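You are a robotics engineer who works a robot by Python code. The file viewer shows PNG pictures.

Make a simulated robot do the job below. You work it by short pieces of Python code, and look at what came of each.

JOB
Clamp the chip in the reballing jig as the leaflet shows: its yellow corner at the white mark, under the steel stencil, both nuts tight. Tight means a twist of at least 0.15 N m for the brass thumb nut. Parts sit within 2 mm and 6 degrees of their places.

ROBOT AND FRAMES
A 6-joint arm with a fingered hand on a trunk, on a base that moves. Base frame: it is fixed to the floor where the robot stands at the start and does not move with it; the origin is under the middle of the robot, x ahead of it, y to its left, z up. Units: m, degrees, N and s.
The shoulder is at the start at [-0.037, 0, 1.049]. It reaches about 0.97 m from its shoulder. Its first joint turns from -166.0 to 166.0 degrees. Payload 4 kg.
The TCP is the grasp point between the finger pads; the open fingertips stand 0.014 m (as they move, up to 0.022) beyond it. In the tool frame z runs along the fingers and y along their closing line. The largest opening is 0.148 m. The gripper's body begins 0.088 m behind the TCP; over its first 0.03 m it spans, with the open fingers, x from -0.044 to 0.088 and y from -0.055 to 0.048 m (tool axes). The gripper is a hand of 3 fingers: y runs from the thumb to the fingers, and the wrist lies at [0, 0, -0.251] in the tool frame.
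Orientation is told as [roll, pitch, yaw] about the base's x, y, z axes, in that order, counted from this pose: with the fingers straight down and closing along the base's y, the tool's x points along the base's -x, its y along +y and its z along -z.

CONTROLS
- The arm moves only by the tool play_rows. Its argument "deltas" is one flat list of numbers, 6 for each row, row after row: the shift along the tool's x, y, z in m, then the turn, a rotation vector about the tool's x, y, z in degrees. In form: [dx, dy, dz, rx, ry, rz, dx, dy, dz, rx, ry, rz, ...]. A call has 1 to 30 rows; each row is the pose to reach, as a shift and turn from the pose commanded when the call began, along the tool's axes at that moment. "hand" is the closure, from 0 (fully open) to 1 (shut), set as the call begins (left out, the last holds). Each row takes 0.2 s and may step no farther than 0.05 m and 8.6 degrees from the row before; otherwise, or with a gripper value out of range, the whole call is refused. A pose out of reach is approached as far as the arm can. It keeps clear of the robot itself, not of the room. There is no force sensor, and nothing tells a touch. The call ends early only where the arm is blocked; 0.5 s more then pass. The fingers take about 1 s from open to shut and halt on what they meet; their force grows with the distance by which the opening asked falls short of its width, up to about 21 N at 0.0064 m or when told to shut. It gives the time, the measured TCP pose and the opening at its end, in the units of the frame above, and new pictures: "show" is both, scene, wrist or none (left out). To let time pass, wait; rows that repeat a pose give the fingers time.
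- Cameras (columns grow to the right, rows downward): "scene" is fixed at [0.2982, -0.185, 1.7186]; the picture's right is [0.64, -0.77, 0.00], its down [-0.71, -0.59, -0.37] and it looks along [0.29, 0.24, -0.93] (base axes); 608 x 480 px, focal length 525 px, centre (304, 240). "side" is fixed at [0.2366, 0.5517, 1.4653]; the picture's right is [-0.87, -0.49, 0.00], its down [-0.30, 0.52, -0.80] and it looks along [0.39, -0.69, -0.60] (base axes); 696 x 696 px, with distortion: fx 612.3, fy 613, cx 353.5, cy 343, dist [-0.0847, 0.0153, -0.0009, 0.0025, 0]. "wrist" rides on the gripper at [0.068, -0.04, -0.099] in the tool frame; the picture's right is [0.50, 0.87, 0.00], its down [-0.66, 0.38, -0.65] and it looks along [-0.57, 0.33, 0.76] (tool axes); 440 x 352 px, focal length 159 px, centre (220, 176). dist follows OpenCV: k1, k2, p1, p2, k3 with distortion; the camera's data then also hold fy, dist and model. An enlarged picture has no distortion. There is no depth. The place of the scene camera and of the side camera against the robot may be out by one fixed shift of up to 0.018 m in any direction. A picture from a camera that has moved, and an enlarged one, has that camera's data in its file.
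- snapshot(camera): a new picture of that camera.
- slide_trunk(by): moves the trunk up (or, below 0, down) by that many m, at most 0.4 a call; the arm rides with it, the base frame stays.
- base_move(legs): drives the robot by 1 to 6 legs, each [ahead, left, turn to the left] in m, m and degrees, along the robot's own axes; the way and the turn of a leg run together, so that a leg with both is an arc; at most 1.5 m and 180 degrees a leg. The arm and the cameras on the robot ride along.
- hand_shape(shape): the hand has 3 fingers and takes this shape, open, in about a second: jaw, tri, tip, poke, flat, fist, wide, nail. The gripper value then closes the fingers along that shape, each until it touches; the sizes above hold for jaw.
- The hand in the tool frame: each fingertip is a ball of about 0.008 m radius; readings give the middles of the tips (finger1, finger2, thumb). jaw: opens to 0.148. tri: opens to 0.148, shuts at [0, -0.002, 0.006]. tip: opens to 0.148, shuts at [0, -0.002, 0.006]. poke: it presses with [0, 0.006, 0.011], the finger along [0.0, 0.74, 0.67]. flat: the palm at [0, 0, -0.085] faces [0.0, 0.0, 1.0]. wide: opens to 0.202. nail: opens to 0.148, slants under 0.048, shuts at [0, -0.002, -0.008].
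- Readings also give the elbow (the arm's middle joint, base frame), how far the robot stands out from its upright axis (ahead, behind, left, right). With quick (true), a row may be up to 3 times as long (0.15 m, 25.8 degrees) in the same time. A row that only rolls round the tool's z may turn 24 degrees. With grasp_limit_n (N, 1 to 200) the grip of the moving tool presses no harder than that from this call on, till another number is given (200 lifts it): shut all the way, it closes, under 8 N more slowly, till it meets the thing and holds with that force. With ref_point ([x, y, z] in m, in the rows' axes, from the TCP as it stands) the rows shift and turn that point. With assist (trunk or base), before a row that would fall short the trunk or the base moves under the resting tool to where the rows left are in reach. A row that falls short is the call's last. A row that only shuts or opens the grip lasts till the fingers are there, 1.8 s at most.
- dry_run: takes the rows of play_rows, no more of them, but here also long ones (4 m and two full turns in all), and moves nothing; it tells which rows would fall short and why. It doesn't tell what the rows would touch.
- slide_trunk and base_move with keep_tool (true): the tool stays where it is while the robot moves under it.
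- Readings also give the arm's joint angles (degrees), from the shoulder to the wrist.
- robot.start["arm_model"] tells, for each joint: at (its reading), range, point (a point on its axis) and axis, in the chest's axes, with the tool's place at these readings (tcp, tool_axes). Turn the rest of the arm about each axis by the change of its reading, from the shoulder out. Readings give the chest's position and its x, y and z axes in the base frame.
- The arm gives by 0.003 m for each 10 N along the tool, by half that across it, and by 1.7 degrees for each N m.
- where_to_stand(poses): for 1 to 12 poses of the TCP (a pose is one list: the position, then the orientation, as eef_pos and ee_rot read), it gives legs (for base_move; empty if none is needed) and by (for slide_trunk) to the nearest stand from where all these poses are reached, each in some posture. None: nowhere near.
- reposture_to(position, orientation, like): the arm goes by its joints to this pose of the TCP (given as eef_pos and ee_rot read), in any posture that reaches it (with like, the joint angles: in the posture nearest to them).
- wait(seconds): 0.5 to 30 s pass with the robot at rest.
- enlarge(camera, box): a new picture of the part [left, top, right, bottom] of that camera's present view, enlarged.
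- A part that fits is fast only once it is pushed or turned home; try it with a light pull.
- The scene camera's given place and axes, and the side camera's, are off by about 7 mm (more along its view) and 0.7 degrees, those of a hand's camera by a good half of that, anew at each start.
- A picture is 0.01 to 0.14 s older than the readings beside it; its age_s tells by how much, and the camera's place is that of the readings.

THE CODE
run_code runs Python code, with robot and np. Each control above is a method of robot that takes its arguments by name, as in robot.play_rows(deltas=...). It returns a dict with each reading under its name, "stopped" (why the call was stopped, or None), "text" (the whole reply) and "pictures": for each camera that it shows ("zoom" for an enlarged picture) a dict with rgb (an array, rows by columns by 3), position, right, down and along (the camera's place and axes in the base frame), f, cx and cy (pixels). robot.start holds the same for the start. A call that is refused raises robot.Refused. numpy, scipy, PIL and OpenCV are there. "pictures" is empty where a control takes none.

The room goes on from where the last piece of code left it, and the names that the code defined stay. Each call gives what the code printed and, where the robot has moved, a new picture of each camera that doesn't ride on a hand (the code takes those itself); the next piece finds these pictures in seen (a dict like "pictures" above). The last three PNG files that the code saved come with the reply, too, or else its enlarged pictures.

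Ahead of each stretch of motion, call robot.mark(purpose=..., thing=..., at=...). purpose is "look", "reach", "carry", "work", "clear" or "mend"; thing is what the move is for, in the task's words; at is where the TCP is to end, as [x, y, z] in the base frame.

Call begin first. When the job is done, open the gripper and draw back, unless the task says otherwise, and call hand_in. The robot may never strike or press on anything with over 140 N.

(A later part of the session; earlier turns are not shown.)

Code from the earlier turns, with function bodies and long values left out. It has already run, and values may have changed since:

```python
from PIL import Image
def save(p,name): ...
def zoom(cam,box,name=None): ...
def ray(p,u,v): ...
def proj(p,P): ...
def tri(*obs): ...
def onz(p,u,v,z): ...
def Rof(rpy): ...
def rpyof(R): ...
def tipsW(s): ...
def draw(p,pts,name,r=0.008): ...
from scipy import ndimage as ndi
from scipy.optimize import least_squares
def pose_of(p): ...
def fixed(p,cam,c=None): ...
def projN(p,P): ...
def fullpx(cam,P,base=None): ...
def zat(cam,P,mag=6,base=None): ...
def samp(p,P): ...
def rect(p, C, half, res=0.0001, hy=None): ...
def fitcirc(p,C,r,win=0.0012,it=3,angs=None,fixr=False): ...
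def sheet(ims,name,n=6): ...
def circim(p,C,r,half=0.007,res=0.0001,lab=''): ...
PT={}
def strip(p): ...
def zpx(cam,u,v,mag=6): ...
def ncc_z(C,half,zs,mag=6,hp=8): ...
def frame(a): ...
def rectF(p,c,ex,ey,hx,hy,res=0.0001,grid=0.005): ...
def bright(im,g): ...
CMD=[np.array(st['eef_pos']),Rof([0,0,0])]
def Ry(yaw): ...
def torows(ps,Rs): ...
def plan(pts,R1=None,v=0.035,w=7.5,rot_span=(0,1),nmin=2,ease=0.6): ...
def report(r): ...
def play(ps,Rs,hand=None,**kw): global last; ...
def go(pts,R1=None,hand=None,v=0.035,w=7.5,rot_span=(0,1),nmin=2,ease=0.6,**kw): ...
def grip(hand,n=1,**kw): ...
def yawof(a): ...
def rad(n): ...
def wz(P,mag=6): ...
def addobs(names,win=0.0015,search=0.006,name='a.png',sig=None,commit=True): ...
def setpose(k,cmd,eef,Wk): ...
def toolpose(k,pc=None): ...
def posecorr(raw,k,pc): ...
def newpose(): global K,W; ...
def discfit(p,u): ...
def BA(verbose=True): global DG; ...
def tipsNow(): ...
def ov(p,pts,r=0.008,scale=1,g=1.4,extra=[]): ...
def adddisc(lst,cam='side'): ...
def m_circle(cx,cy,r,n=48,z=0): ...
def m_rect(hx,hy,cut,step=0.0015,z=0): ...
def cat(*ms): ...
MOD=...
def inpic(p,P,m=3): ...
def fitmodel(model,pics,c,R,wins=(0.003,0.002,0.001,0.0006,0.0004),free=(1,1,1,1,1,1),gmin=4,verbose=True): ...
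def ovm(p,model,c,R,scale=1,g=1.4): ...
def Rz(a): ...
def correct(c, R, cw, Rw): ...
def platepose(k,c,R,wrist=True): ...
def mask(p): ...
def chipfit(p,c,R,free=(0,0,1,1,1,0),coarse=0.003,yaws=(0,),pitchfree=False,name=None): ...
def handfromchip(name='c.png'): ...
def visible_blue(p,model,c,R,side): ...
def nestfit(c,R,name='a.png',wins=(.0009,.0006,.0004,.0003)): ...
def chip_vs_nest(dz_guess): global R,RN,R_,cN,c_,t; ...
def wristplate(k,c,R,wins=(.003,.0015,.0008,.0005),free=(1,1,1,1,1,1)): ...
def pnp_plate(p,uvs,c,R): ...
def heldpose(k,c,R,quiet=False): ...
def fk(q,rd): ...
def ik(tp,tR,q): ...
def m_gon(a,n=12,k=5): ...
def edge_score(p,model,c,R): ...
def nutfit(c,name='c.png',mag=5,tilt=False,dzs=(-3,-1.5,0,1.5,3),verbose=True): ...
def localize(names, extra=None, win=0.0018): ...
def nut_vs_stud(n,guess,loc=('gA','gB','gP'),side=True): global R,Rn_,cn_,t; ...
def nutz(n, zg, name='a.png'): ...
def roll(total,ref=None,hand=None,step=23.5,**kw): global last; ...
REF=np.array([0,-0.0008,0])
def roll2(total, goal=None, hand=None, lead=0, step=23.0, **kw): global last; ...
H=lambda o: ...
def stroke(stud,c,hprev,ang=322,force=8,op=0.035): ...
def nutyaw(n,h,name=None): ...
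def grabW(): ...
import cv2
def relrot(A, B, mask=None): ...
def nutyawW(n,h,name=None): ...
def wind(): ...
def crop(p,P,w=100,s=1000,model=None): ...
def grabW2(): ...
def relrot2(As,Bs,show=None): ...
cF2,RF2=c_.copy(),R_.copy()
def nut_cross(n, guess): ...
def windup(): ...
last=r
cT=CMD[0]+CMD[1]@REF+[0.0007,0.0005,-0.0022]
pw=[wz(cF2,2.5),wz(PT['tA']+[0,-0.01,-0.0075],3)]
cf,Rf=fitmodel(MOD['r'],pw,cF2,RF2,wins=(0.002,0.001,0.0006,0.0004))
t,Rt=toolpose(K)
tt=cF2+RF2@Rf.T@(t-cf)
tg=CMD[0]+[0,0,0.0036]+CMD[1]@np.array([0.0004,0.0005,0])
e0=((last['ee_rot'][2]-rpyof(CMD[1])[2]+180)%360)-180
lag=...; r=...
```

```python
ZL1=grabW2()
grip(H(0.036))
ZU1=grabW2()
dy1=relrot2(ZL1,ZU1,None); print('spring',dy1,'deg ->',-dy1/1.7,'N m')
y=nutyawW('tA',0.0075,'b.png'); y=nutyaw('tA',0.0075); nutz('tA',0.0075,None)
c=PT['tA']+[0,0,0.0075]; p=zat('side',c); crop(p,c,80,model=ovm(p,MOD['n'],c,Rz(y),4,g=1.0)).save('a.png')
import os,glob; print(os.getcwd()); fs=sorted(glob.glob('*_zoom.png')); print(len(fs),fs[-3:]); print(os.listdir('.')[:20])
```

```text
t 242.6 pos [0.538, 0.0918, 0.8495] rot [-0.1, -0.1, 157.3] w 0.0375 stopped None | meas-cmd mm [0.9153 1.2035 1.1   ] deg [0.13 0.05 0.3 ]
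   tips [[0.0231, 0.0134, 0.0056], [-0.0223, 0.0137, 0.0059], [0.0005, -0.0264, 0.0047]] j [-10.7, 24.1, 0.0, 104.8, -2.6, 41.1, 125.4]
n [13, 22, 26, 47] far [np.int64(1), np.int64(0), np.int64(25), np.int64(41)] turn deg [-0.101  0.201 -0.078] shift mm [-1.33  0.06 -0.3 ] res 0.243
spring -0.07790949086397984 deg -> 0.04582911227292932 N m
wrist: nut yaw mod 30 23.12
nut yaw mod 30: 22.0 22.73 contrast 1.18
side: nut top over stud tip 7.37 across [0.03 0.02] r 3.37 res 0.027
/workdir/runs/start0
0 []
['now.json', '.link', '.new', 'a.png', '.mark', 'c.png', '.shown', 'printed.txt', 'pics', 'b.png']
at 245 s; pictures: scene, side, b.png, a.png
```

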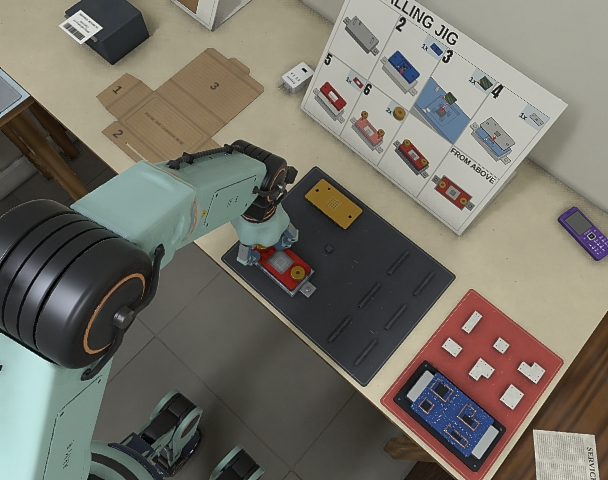

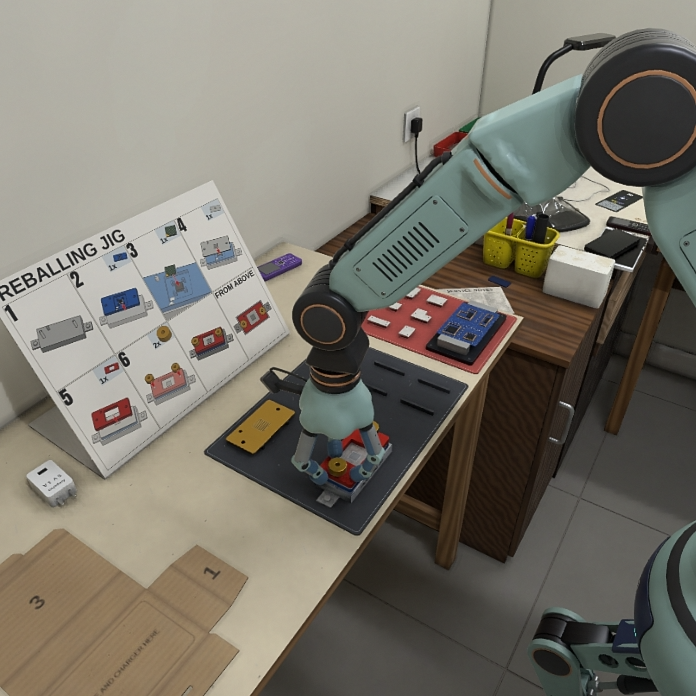

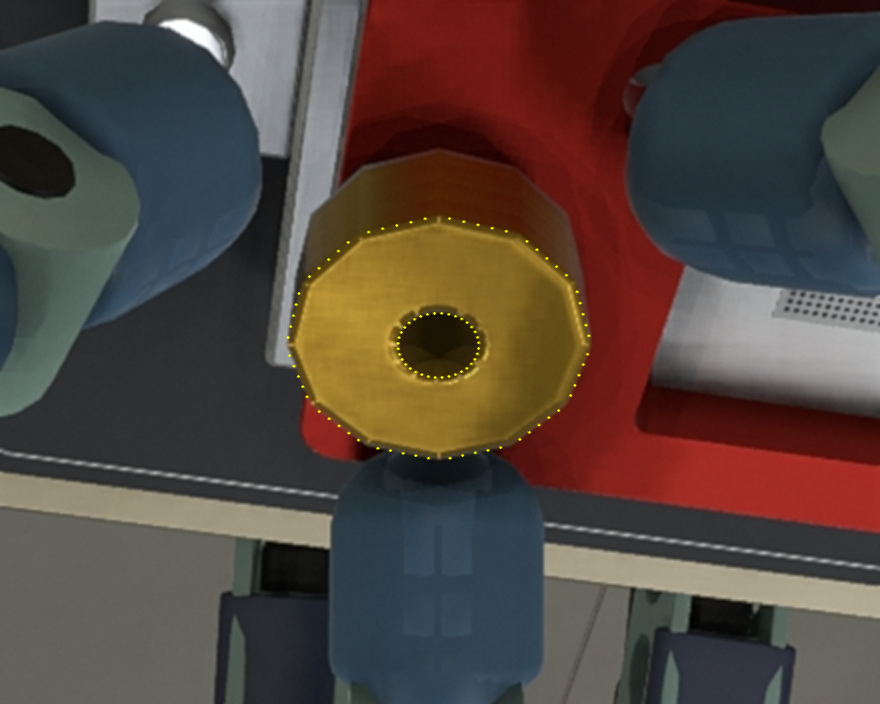

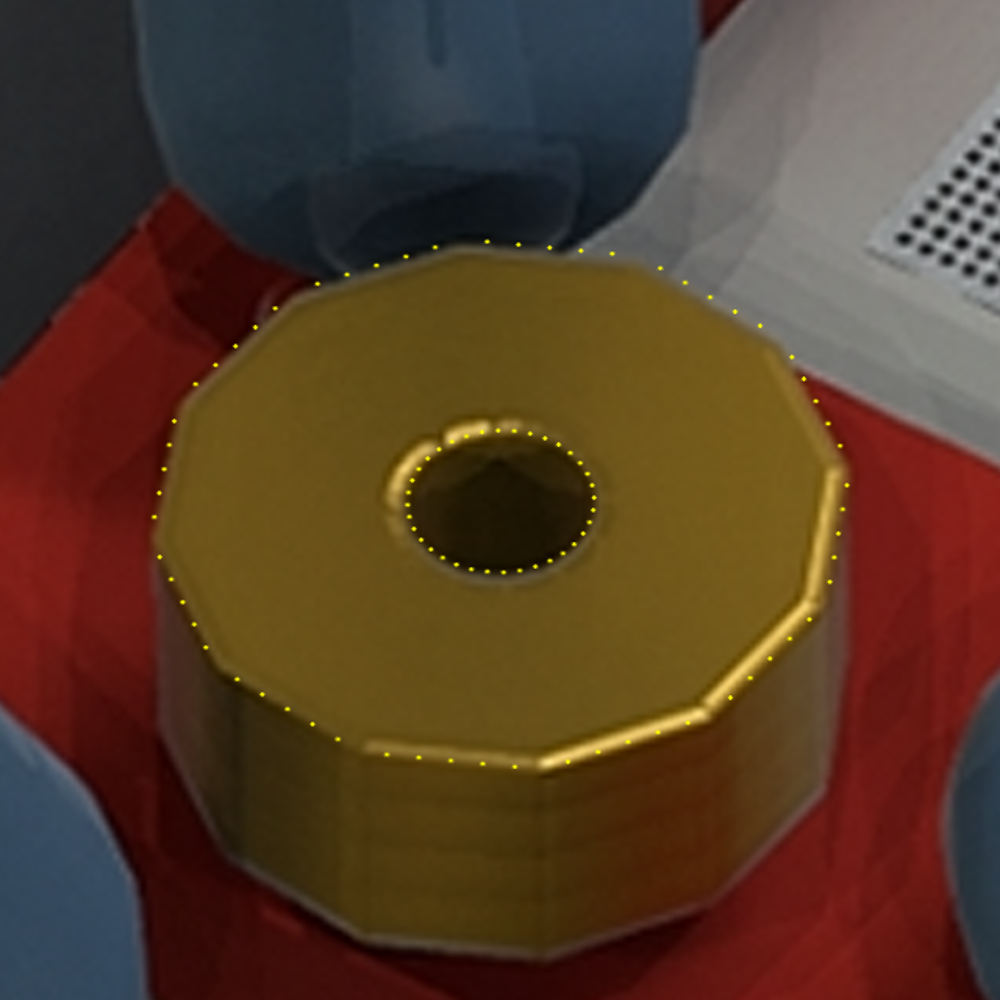

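```python
fs=sorted([f for f in os.listdir('pics') if f.endswith('.png')],key=lambda s:int(s.split('_')[0]) if s.split('_')[0].isdigit() else -1)
print(len(fs),fs[-30:])
im=Image.open('pics/'+fs[-3]); print(im.size,im.info)
```

```text
930 ['943_zoom.png', '944_zoom.png', '945_zoom.png', '946_side.png', '946_scene.png', '948_wrist.png', '949_zoom.png', '951_wrist.png', '952_zoom.png', '953_zoom.png', '954_zoom.png', '955_side.png', '955_scene.png', '956_wrist.png', '957_zoom.png', '958_zoom.png', '959_zoom.png', '960_zoom.png', '962_wrist.png', '963_zoom.png', '964_zoom.png', '965_zoom.png', '966_zoom.png', '967_wrist.png', '968_zoom.png', '969_zoom.png', '970_zoom.png', '971_zoom.png', '972_scene.png', '972_side.png']
(696, 696) {}
at 245 s; pictures: none, as the robot has not moved
```

```python
al=os.listdir('pics'); print({os.path.splitext(f)[1] for f in al}, [f for f in al if f.startswith('968')])
cand=[]
for f in fs:
    n=int(f.split('_')[0]) if f.split('_')[0].isdigit() else -1
    if n<700 or 'zoom' not in f: continue
    a=np.array(Image.open('pics/'+f).convert('RGB')).astype(float)
    if a.shape[:2]!=(352,440): continue
    br=(a[...,0]>1.7*a[...,2])&(a[...,1]>0.6*a[...,0])&(a[...,1]<0.92*a[...,0])
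    fr=br[116:236,140:300].mean()
    if fr>0.5: cand.append((n,round(fr,2)))
print(cand)
tiles=[]
for n,_ in cand:
    a=Image.open(f'pics/{n}_zoom.png').convert('RGB').crop((120,76,320,276)); a=np.array(a).astype(float)
    g=a[...,0]; hp=(g-ndi.gaussian_filter(g,5))/(ndi.gaussian_filter(g,5)+5); hp=ndi.gaussian_filter(hp,0.8)
    t_=np.clip(128+hp*5000,0,255).astype(np.uint8); t_=np.dstack([t_]*3).copy(); cv2.putText(t_,str(n),(2,16),0,0.6,(255,0,0),2); tiles.append(t_)
while len(tiles)%7: tiles.append(np.zeros_like(tiles[0]))
Image.fromarray(np.vstack([np.hstack(tiles[i:i+7]) for i in range(0,len(tiles),7)])).save('a.png')
```

```text
{'.json', '.png'} ['968_zoom.png', '968_zoom.json']
[(725, np.float64(0.78)), (731, np.float64(0.58)), (737, np.float64(0.82)), (748, np.float64(0.77)), (753, np.float64(0.7)), (756, np.float64(0.71)), (762, np.float64(0.71)), (772, np.float64(0.67)), (779, np.float64(0.66)), (797, np.float64(0.8)), (805, np.float64(0.63)), (808, np.float64(0.79)), (812, np.float64(0.77)), (817, np.float64(0.69)), (820, np.float64(0.72)), (823, np.float64(0.64)), (829, np.float64(0.66)), (833, np.float64(0.66)), (848, np.float64(0.76)), (854, np.float64(0.81)), (860, np.float64(0.75)), (866, np.float64(0.72)), (880, np.float64(0.78)), (884, np.float64(0.78)), (889, np.float64(0.68)), (902, np.float64(0.8)), (913, np.float64(0.74)), (922, np.float64(0.75)), (928, np.float64(0.68)), (933, np.float64(0.76)), (936, np.float64(0.56)), (942, np.float64(0.73)), (949, np.float64(0.63)), (952, np.float64(0.56)), (968, np.float64(0.74))]
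at 245 s; pictures: a.png
```

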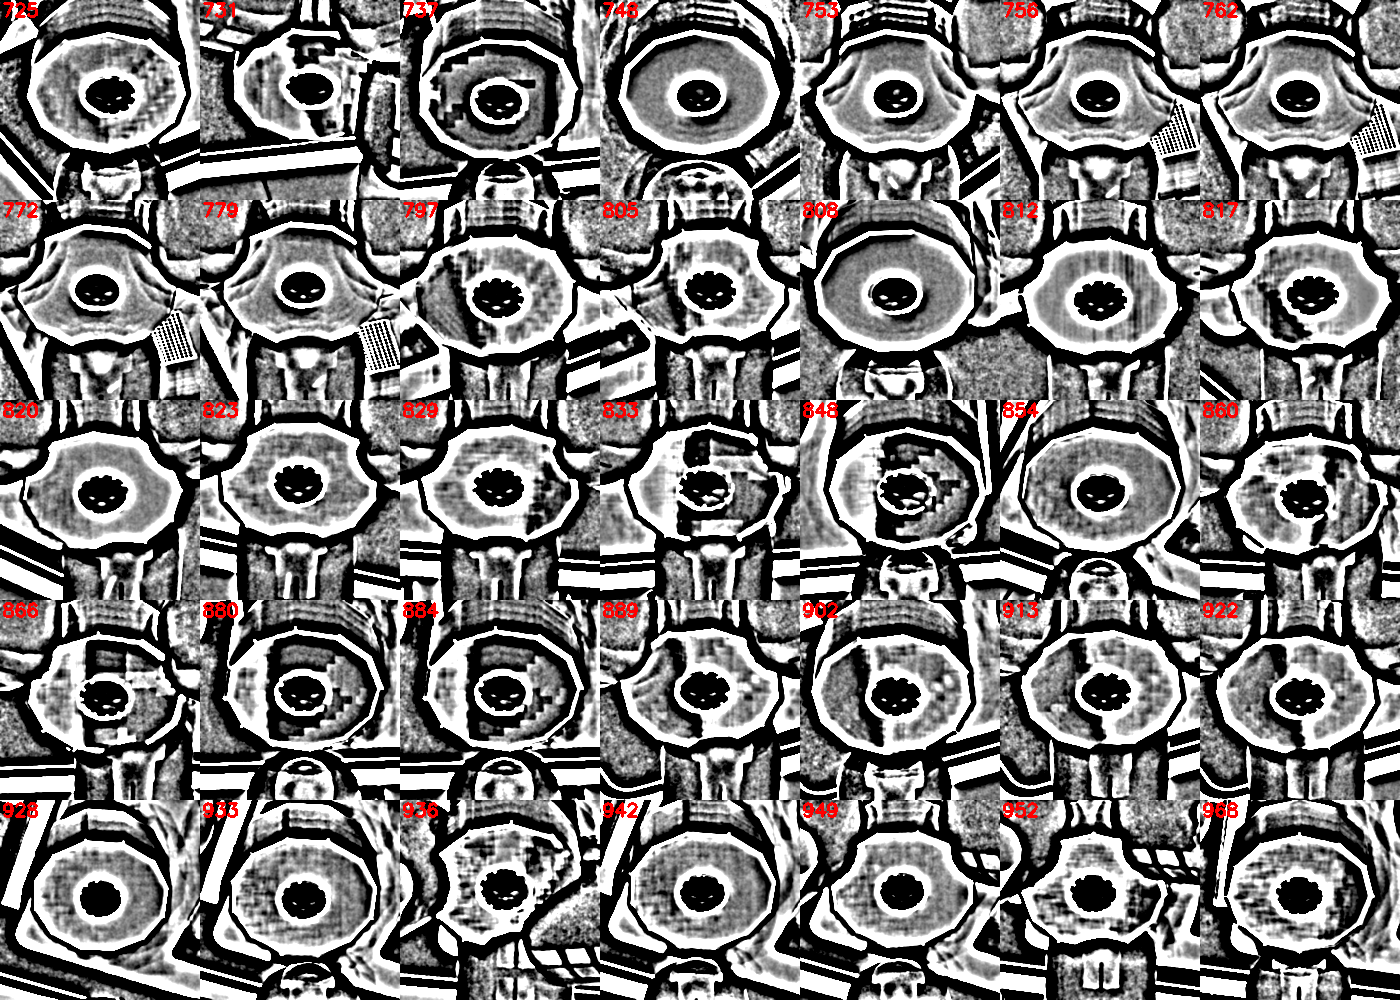

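```python
import json
def loadpic(n):
    j=json.load(open(f'pics/{n}_zoom.json')); p={k:(np.array(v) if isinstance(v,list) else v) for k,v in j.items()}
    p['rgb']=np.array(Image.open(f'pics/{n}_zoom.png').convert('RGB')); return p
p=loadpic(968); print({k:v for k,v in p.items() if k!='rgb'})
def ray2plane(p,u,v,z):
    d=p['along']+p['right']*(u-p['cx'])/p['f']+p['down']*(v-p['cy'])/p['f']; return p['position']+d*(z-p['position'][2])/d[2]
def grain(n):
    p=loadpic(n); a=p['rgb'].astype(float); R_=ndi.gaussian_filter(a[...,0],4)[130:230,170:270]; v,u=np.unravel_index(ndi.gaussian_filter(a[...,0],10)[140:210,185:255].argmin(),(70,70))
    c=ray2plane(p,u+185,v+140,0.8462); c,_,_=fitcirc(p,c,.00333,win=.002,fixr=True)
    x=np.arange(-.013,.013,.0001); X,Y=np.meshgrid(x,-x); I=samp(p,c+np.stack([X,Y,0*X],-1))
    g=I[...,0]+I[...,1]; rr=np.hypot(X,Y); m=(rr>.0052)&(rr<.0108)&(I[...,0]>1.6*I[...,2]); m=ndi.binary_erosion(m,iterations=4)
    lg=np.log(g+5); hp=ndi.gaussian_filter(lg,0.9)-ndi.gaussian_filter(lg,3); hp=np.clip(hp,-.015,.015)*ndi.gaussian_filter(m*1.,2)*m
    F=np.abs(np.fft.fftshift(np.fft.fft2(hp,(512,512))))**2; k=np.arange(22,110); A=np.arange(0,180,.5)
    s=np.array([ndi.map_coordinates(F,[256-k*np.sin(np.radians(t)),256+k*np.cos(np.radians(t))],order=1).sum() for t in A]); s=ndi.gaussian_filter1d(s,2,mode='wrap')
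    hy=np.degrees(np.arctan2(p['position'][1]-c[1],p['position'][0]-c[0]))-210.5
    return hp,A,s,hy%360,c
tiles=[]
for n in (725,737,854,860,880,902,922,928,933,936,942,949,952,968,797,805,812,817,820,823,829,833,848):
    hp,A,s,hy,c=grain(n); s2=s[:180]+s[180:]
    print(n,'A' if c[1]>0.05 else 'B','hand yaw',round(hy),'grain',A[s.argmax()],round(s.max()/np.median(s),1),'| mod 90',A[s2.argmax()],round(s2.max()/np.median(s2),1))
    t_=np.dstack([np.clip(128+hp*9000,0,255).astype(np.uint8)]*3).copy(); cv2.putText(t_,str(n),(2,16),0,0.6,(255,0,0),2); tiles.append(t_)
while len(tiles)%6: tiles.append(np.zeros_like(tiles[0]))
Image.fromarray(np.vstack([np.hstack(tiles[i:i+6]) for i in range(0,len(tiles),6)])).save('a.png')
```

```text
{'position': array([0.6157, 0.1008, 0.9469]), 'right': array([ 0.1257, -0.9921, -0.0019]), 'down': array([-0.7492, -0.0963,  0.6552]), 'along': array([-0.6502, -0.081 , -0.7554]), 'f': 793.6, 'cx': 215.0, 'cy': 226.0, 'age_s': 0.028}
725 A hand yaw 118 grain 67.0 4.4 | mod 90 67.0 3.4
737 A hand yaw 138 grain 79.5 6.7 | mod 90 79.0 4.9
854 A hand yaw 175 grain 112.0 3.4 | mod 90 22.0 2.3
860 A hand yaw 152 grain 93.0 3.5 | mod 90 3.0 2.5
880 A hand yaw 144 grain 80.5 4.0 | mod 90 80.5 2.6
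902 A hand yaw 125 grain 66.5 3.5 | mod 90 67.0 2.7
922 A hand yaw 124 grain 66.0 3.6 | mod 90 66.0 2.4
928 A hand yaw 167 grain 110.0 4.7 | mod 90 19.0 4.1
933 A hand yaw 167 grain 110.0 5.6 | mod 90 20.5 4.2
936 A hand yaw 159 grain 22.0 2.3 | mod 90 2.0 2.0
942 A hand yaw 170 grain 111.0 5.0 | mod 90 21.0 3.5
949 A hand yaw 170 grain 111.5 3.2 | mod 90 21.5 2.7
952 A hand yaw 157 grain 0.5 3.4 | mod 90 1.0 2.9
968 A hand yaw 157 grain 1.5 5.1 | mod 90 1.5 4.3
797 B hand yaw 117 grain 56.0 4.7 | mod 90 56.0 3.3
805 B hand yaw 118 grain 52.5 4.7 | mod 90 53.0 2.9
812 B hand yaw 218 grain 161.5 7.0 | mod 90 71.5 4.7
817 B hand yaw 200 grain 138.5 7.4 | mod 90 48.5 4.3
820 B hand yaw 181 grain 117.0 2.6 | mod 90 28.0 2.1
823 B hand yaw 163 grain 11.5 2.0 | mod 90 16.5 1.7
829 B hand yaw 152 grain 96.0 2.4 | mod 90 4.0 2.3
833 B hand yaw 140 grain 171.5 4.5 | mod 90 81.0 4.1
848 B hand yaw 140 grain 83.0 2.9 | mod 90 82.5 2.1
at 245 s; pictures: a.png
```

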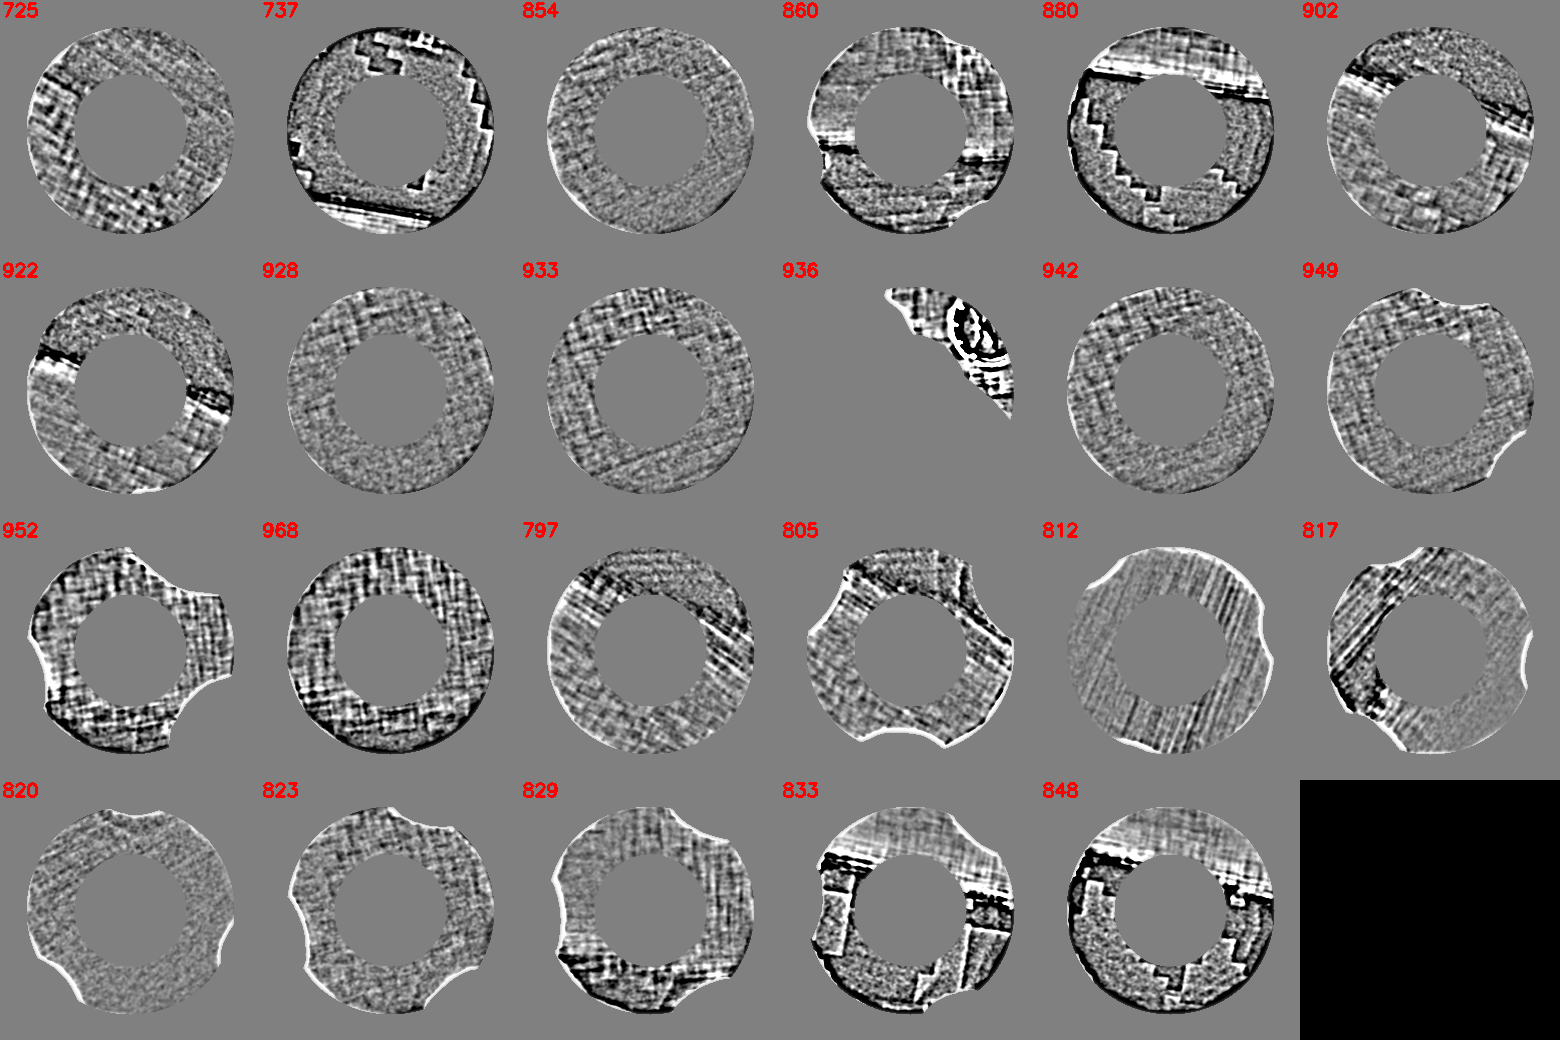

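```python
def yaw12(p,c):
    # phase of the 12-fold ripple of the top outline, on the stretches where brass meets something that is not a finger
    th=np.radians(np.arange(0,360,1.)); rr=np.linspace(.0110,.0136,80)
    P=c+np.stack([np.outer(np.cos(th),rr),np.outer(np.sin(th),rr),np.zeros((360,80))],-1); I=ndi.gaussian_filter1d(samp(p,P),1.5,axis=1,mode='nearest')
    br=(I[...,0]+I[...,1])/2-I[...,2]; br=br-1.2*np.clip(I[...,0]*0.55-I[...,1],0,None)
    g=-np.gradient(br,axis=1); j=g[:,12:].argmax(1)+12; r=rr[j]; w=g[np.arange(360),j]
    ins=I[:,:10].mean(1); ok=(ins[:,0]>1.8*ins[:,2])&(w>0.25*np.percentile(w,75)); ok=ndi.binary_erosion(ok,iterations=3)
    best=None
    for a in np.arange(0,30,1.5):
        def f(x): 
            d=(np.degrees(th)-x[0]+15)%30-15
            return ((x[1]/np.cos(np.radians(d))+x[2]*np.cos(th)+x[3]*np.sin(th)+x[4]*np.cos(2*th)+x[5]*np.sin(2*th))-r*1e3)[ok]
        s=least_squares(f,[a,12.1,0,0,0,0],loss='cauchy',f_scale=0.05)
        if best is None or s.cost<best.cost: best=s
    return best.x[0]%30,np.median(abs(best.fun)),ok.sum(),best.x[1]
for n in (725,731,737,854,860,866,880,889,902,913,922,928,933,942,949,952,968,797,805,808,812,817,820,823,829,833,848):
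    try:
        hp,A,s,hy,c=grain(n); y,res,k,r=yaw12(loadpic(n),c); print(n,'A' if c[1]>0.05 else 'B','hand',round(hy),'nut yaw',round(y,1),'res',round(res,3),k,round(r,2))
    except Exception as e: print(n,e)
Image.fromarray(np.vstack([np.hstack([np.array(Image.open(f'pics/{n}_zoom.png').convert('RGB').crop((110,66,330,286)).resize((660,660),Image.BICUBIC)) for n in row]) for row in ((933,942),(949,968))])).save('a.png')
```

```text
725 A hand 118 nut yaw 13.7 res 0.054 315 11.57
731 A hand 135 nut yaw 12.9 res 0.046 202 11.36
737 A hand 138 nut yaw 14.4 res 0.066 345 11.62
854 A hand 175 nut yaw 14.3 res 0.056 316 11.43
860 A hand 152 nut yaw 13.9 res 0.054 247 11.47
866 A hand 143 nut yaw 13.2 res 0.054 226 11.5
880 A hand 144 nut yaw 13.8 res 0.073 328 11.47
889 A hand 125 nut yaw 12.6 res 0.043 217 11.45
902 A hand 125 nut yaw 13.3 res 0.063 354 11.55
913 A hand 125 nut yaw 13.2 res 0.057 304 11.47
922 A hand 124 nut yaw 13.2 res 0.058 281 11.46
928 A hand 167 nut yaw 14.4 res 0.046 354 11.62
933 A hand 167 nut yaw 14.4 res 0.055 354 11.88
942 A hand 170 nut yaw 15.2 res 0.065 354 11.53
949 A hand 170 nut yaw 22.8 res 0.05 263 11.52
952 A hand 157 nut yaw 22.1 res 0.06 180 11.53
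968 A hand 157 nut yaw 22.5 res 0.078 354 11.5
797 B hand 117 nut yaw 28.8 res 0.074 322 11.64
805 B hand 118 nut yaw 0.8 res 0.051 165 11.56
808 B hand 268 nut yaw 29.8 res 0.036 298 11.56
812 B hand 218 nut yaw 17.2 res 0.054 211 11.54
817 B hand 200 nut yaw 0.6 res 0.037 227 11.41
820 B hand 181 nut yaw 21.7 res 0.046 242 11.5
823 B hand 163 nut yaw 15.3 res 0.033 191 11.37
829 B hand 152 nut yaw 9.2 res 0.052 193 11.35
833 B hand 140 nut yaw 2.4 res 0.047 221 11.41
848 B hand 140 nut yaw 4.0 res 0.071 354 11.48
at 245 s; pictures: a.png
```

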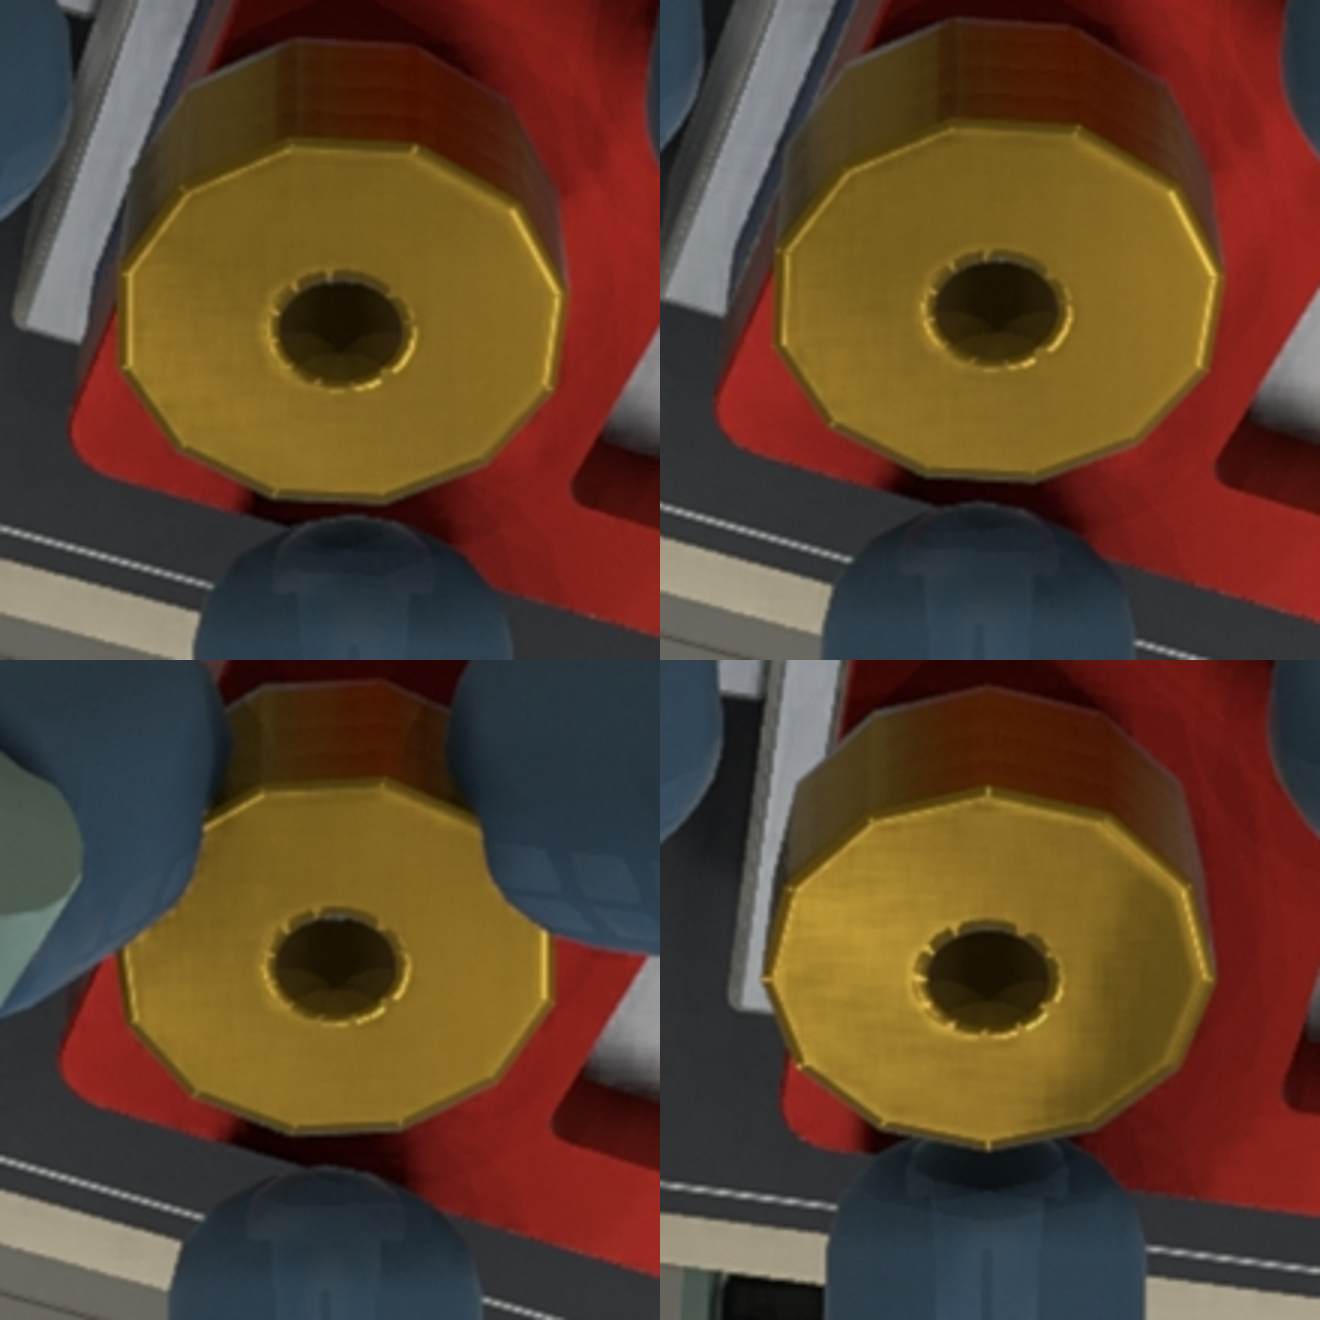

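```python
RA=Ry(198.5); cA=np.array([0.5372,0.0912,0.8358]); up=np.array([0.5372,0.0912,0.861])-RA@REF
robot.mark(purpose='mend',thing='brass thumb nut',at=[float(x) for x in cA-RA@REF])
go([up],RA,v=0.012,w=8.3,rot_span=(0.1,1),ease=0.3)
r=robot.hand_shape(shape='nail'); last=r; report(r)
grip(H(0.036))
assert last['grip_width']<0.04 and max(t[2] for t in last['fingertips'])<-0.005
go([cA-RA@REF],v=0.01,nmin=4)
newpose(); nutfit(PT['tA']+[0,0,0.0075],dzs=(0,),name='b.png')
def truetcp():
    pw=[wz(cF2,2.5),wz(PT['tA']+[0,-0.01,-0.0075],3)]
    cf,Rf=fitmodel(MOD['r'],pw,cF2,RF2,wins=(0.002,0.001,0.0006,0.0004)); t,Rt=toolpose(K)
    tt=cF2+RF2@Rf.T@(t-cf); o=Rt.T@(PT['tA']+[0,0,0.0075]-tt); print('true tcp',tt,'cmd',CMD[0],'nut in tool',(o*1e3).round(2)); return o
o=truetcp()
def ny(n='tA'):
    newpose(); c=PT[n]+[0,0,0.0074]; p=wz(c,5); c,_,_=fitcirc(p,c,.00333,win=.002,fixr=True); y,res,k,r=yaw12(p,c)
    Image.fromarray(p['rgb']).resize((880,704),Image.BICUBIC).save('b.png'); print('   nut yaw',round(y,2),'res',round(res,3),k); return y
ny(); nutyaw('tA',0.0075); nutz('tA',0.0075,'a.png')
```

```text
t 246.6 pos [0.5372, 0.0893, 0.8609] rot [-0.2, 0.0, -161.4] w 0.0373 stopped None | meas-cmd mm [-0.2538 -1.1413 -0.1   ] deg [0.19 0.06 0.1 ]
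   tips [[0.0231, 0.0134, 0.0056], [-0.0223, 0.0137, 0.0059], [0.0005, -0.0264, 0.0047]] j [-10.6, 22.7, 0.0, 104.6, -2.5, 42.4, 83.8]
t 247.5 pos [0.5371, 0.0893, 0.8607] rot [-0.2, 0.1, -161.6] w 0.1402 stopped None | meas-cmd mm [-0.3538 -1.1413 -0.3   ] deg [ 0.22 -0.03 -0.1 ]
   tips [[0.0696, 0.0405, 0.0062], [-0.0702, 0.0398, 0.0071], [-0.0001, -0.0817, 0.0067]] j [-10.6, 22.8, 0.0, 104.6, -2.5, 42.5, 84.0]
t 250.1 pos [0.5371, 0.0893, 0.8607] rot [-0.2, 0.1, -161.6] w 0.037 stopped None | meas-cmd mm [-0.3538 -1.1413 -0.3   ] deg [ 0.22 -0.03 -0.1 ]
   tips [[0.0217, 0.0125, -0.0078], [-0.022, 0.0127, -0.0079], [0.0004, -0.0272, -0.0079]] j [-10.6, 22.8, 0.0, 104.6, -2.5, 42.5, 84.0]
t 251.4 pos [0.5358, 0.0901, 0.8356] rot [-0.2, 0.1, -161.6] w 0.0363 stopped None | meas-cmd mm [-1.6538 -0.3413 -0.2   ] deg [ 0.22 -0.03 -0.1 ]
   tips [[0.0217, 0.0125, -0.0078], [-0.022, 0.0127, -0.0079], [-0.0005, -0.0256, -0.0078]] j [-10.5, 25.4, 0.0, 105.5, -2.6, 39.0, 84.1]
nut [0.5375 0.091  0.8465] rpy [ 0.   0.  23.2] score 1.35 in tool mm [  0.8079  -0.564  -11.1156]
fit [0.5354 0.0486 0.8316] rpy [-0.22 -0.01 -2.44] med res [(225, np.float64(0.045)), (227, np.float64(0.046))]
true tcp [0.5371 0.0905 0.835 ] cmd [0.5375 0.0904 0.8358] nut in tool [  0.29  -0.49 -11.22]
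   nut yaw 22.98 res 0.065 354
nut yaw mod 30: 22.0 23.07 contrast 1.19
side: nut top over stud tip 7.52 across [0. 0.] r 3.36 res 0.01
at 251 s; pictures: scene, side, b.png, a.png
```

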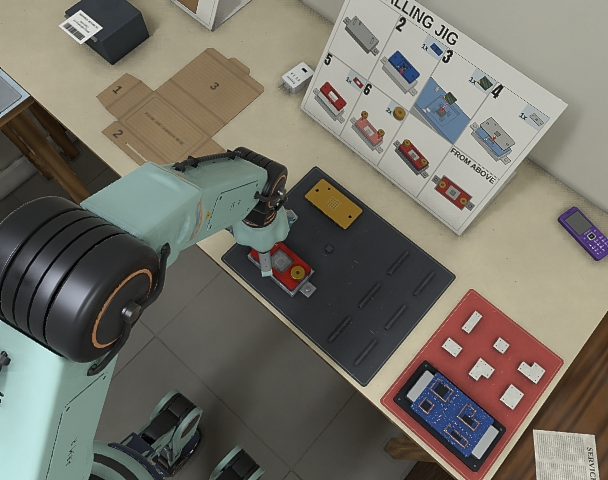

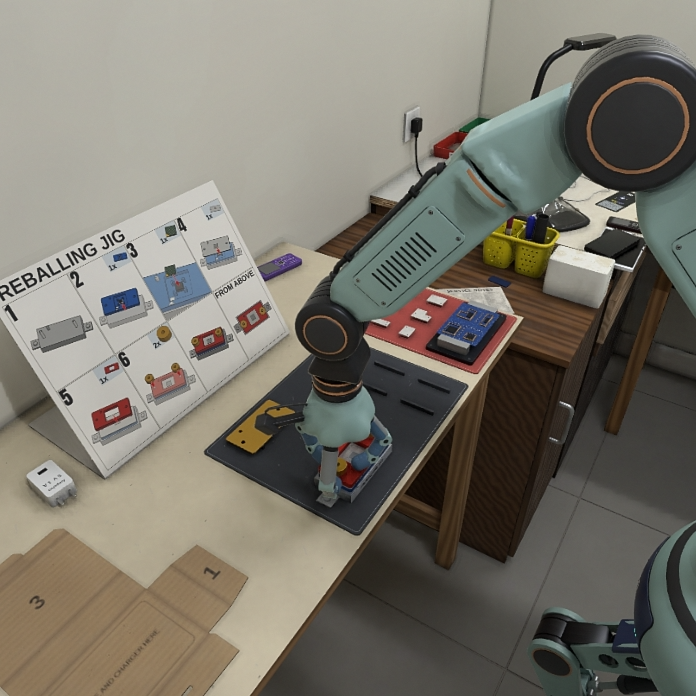

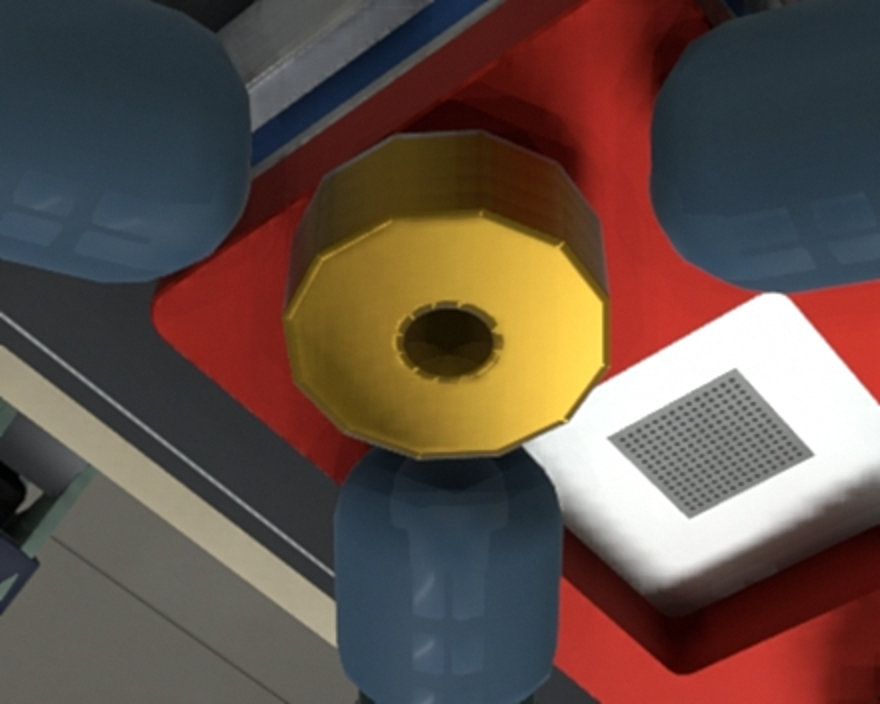

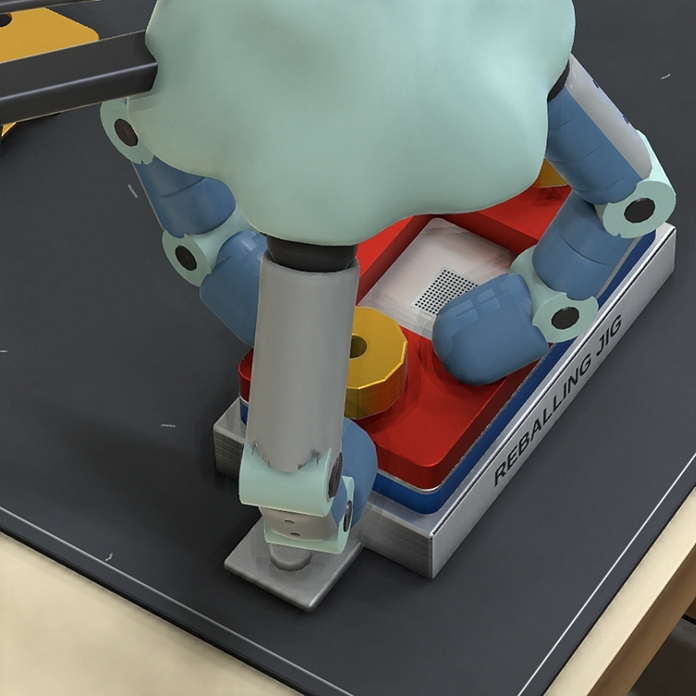

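```python
robot.mark(purpose='work',thing='brass thumb nut',at=[float(x) for x in CMD[0]])
def lagnow(): return round(((last['ee_rot'][2]-rpyof(CMD[1])[2]+180)%360)-180,2)
ys=[22.98]
roll2(12,None,hand=1.0,lead=1,step=6,grasp_limit_n=9); ys.append(ny()); print('   lag',lagnow(),'wind',windup().round(1))
if abs(windup()).max()<3:
    roll2(12,None,step=6); ys.append(ny()); print('   lag',lagnow(),'wind',windup().round(1))
print(np.round(ys,1))
```

```text
t 253.5 pos [0.539, 0.0896, 0.8341] rot [-0.3, 0.0, -173.3] w 0.0171 stopped None | meas-cmd mm [ 1.7094 -0.8051 -1.7   ] deg [0.3  0.03 0.2 ]
   tips [[0.0133, 0.0069, -0.0084], [-0.0114, 0.0081, -0.0077], [-0.0003, -0.0178, -0.0093]] j [-10.5, 25.5, 0.0, 105.3, -2.5, 39.0, 95.7]
   nut yaw 22.83 res 0.091 292
   lag 0.2 wind [0.5 1.3 0.3]
t 254.5 pos [0.5395, 0.0892, 0.8343] rot [-0.3, -0.4, 174.6] w 0.0169 stopped None | meas-cmd mm [ 2.3767 -1.2037 -1.5   ] deg [0.34 0.37 0.1 ]
   tips [[0.013, 0.0059, -0.0078], [-0.0108, 0.0088, -0.008], [-0.0003, -0.0178, -0.0093]] j [-10.5, 25.6, 0.0, 104.9, -2.6, 39.6, 107.9]
   nut yaw 22.84 res 0.042 230
   lag 0.1 wind [1.3 2.2 0.3]
[23.  22.8 22.8]
at 254 s; pictures: scene, side, b.png
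```

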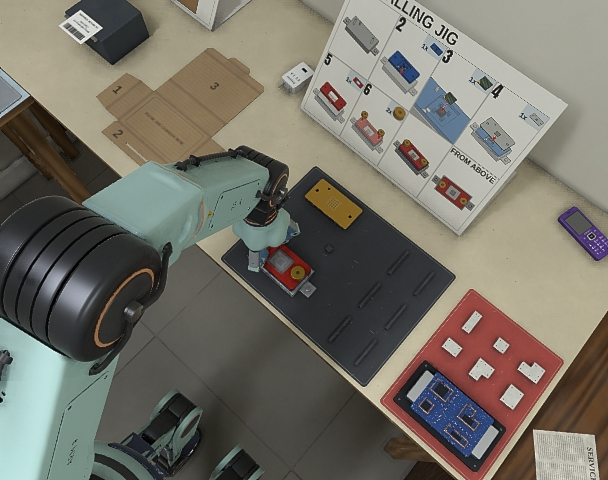

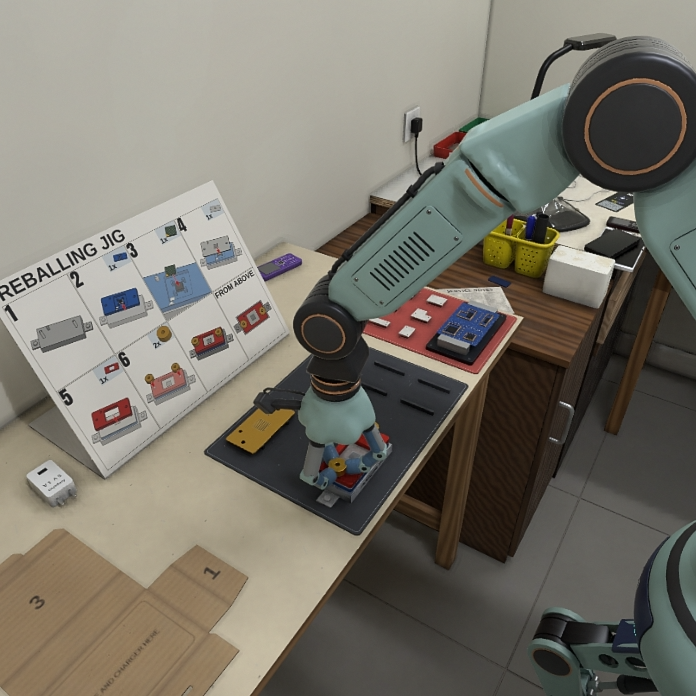

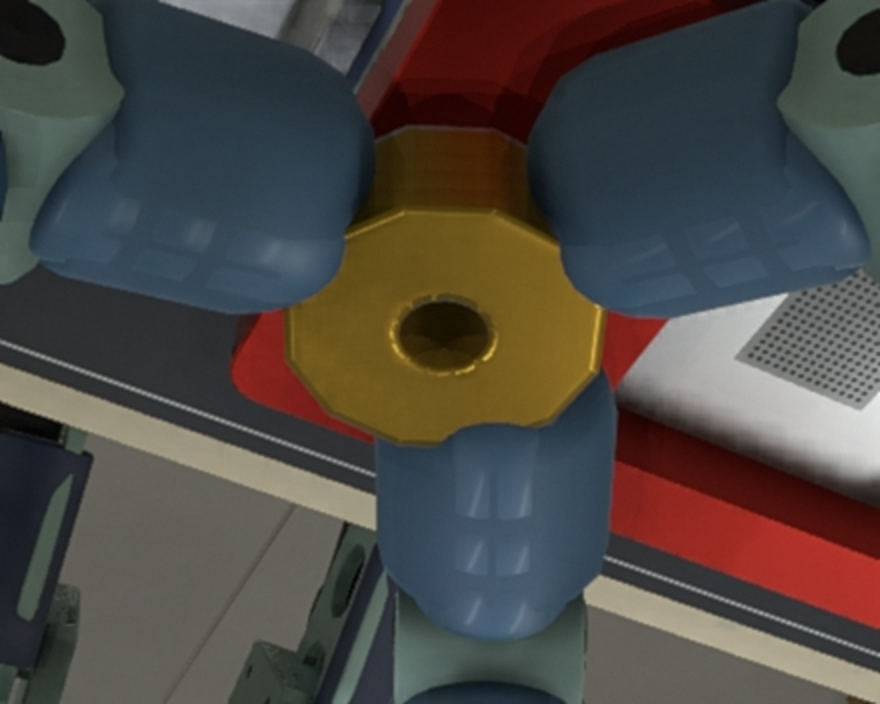

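```python
ZL1=grabW2()
robot.mark(purpose='mend',thing='brass thumb nut',at=[float(x) for x in CMD[0]])
grip(H(0.030))
Z0=grabW2(); dy1=relrot2(ZL1,Z0,None); print('spring',dy1,'deg ->',-dy1/1.7,'N m')
y0=ny(); o=truetcp(); nutz('tA',0.0075,'a.png')
```

```text
t 255.6 pos [0.5377, 0.09, 0.8358] rot [-0.2, -0.4, 174.5] w 0.0297 stopped None | meas-cmd mm [ 0.5767 -0.4037  0.    ] deg [ 0.24  0.38 -0.  ]
   tips [[0.0197, 0.0119, -0.0096], [-0.0199, 0.0123, -0.0082], [-0.0001, -0.0235, -0.0082]] j [-10.6, 25.5, 0.0, 104.9, -2.7, 39.8, 108.2]
n [16, 16, 21, 63] far [np.int64(5), np.int64(0), np.int64(17), np.int64(33)] turn deg [-0.136  0.042 -0.211] shift mm [-0.25  0.8   0.61] res 0.215
spring -0.21093327809692328 deg -> 0.1240783988805431 N m
   nut yaw 23.5 res 0.073 331
fit [0.5348 0.0479 0.8307] rpy [-0.13 -0.03 -2.33] med res [(172, np.float64(0.04)), (168, np.float64(0.038))]
true tcp [0.5386 0.0909 0.8362] cmd [0.5371 0.0904 0.8358] nut in tool [ -1.43  -0.08 -10.01]
side: nut top over stud tip 7.52 across [0.03 0.02] r 3.37 res 0.021
at 256 s; pictures: scene, side, b.png, a.png
```

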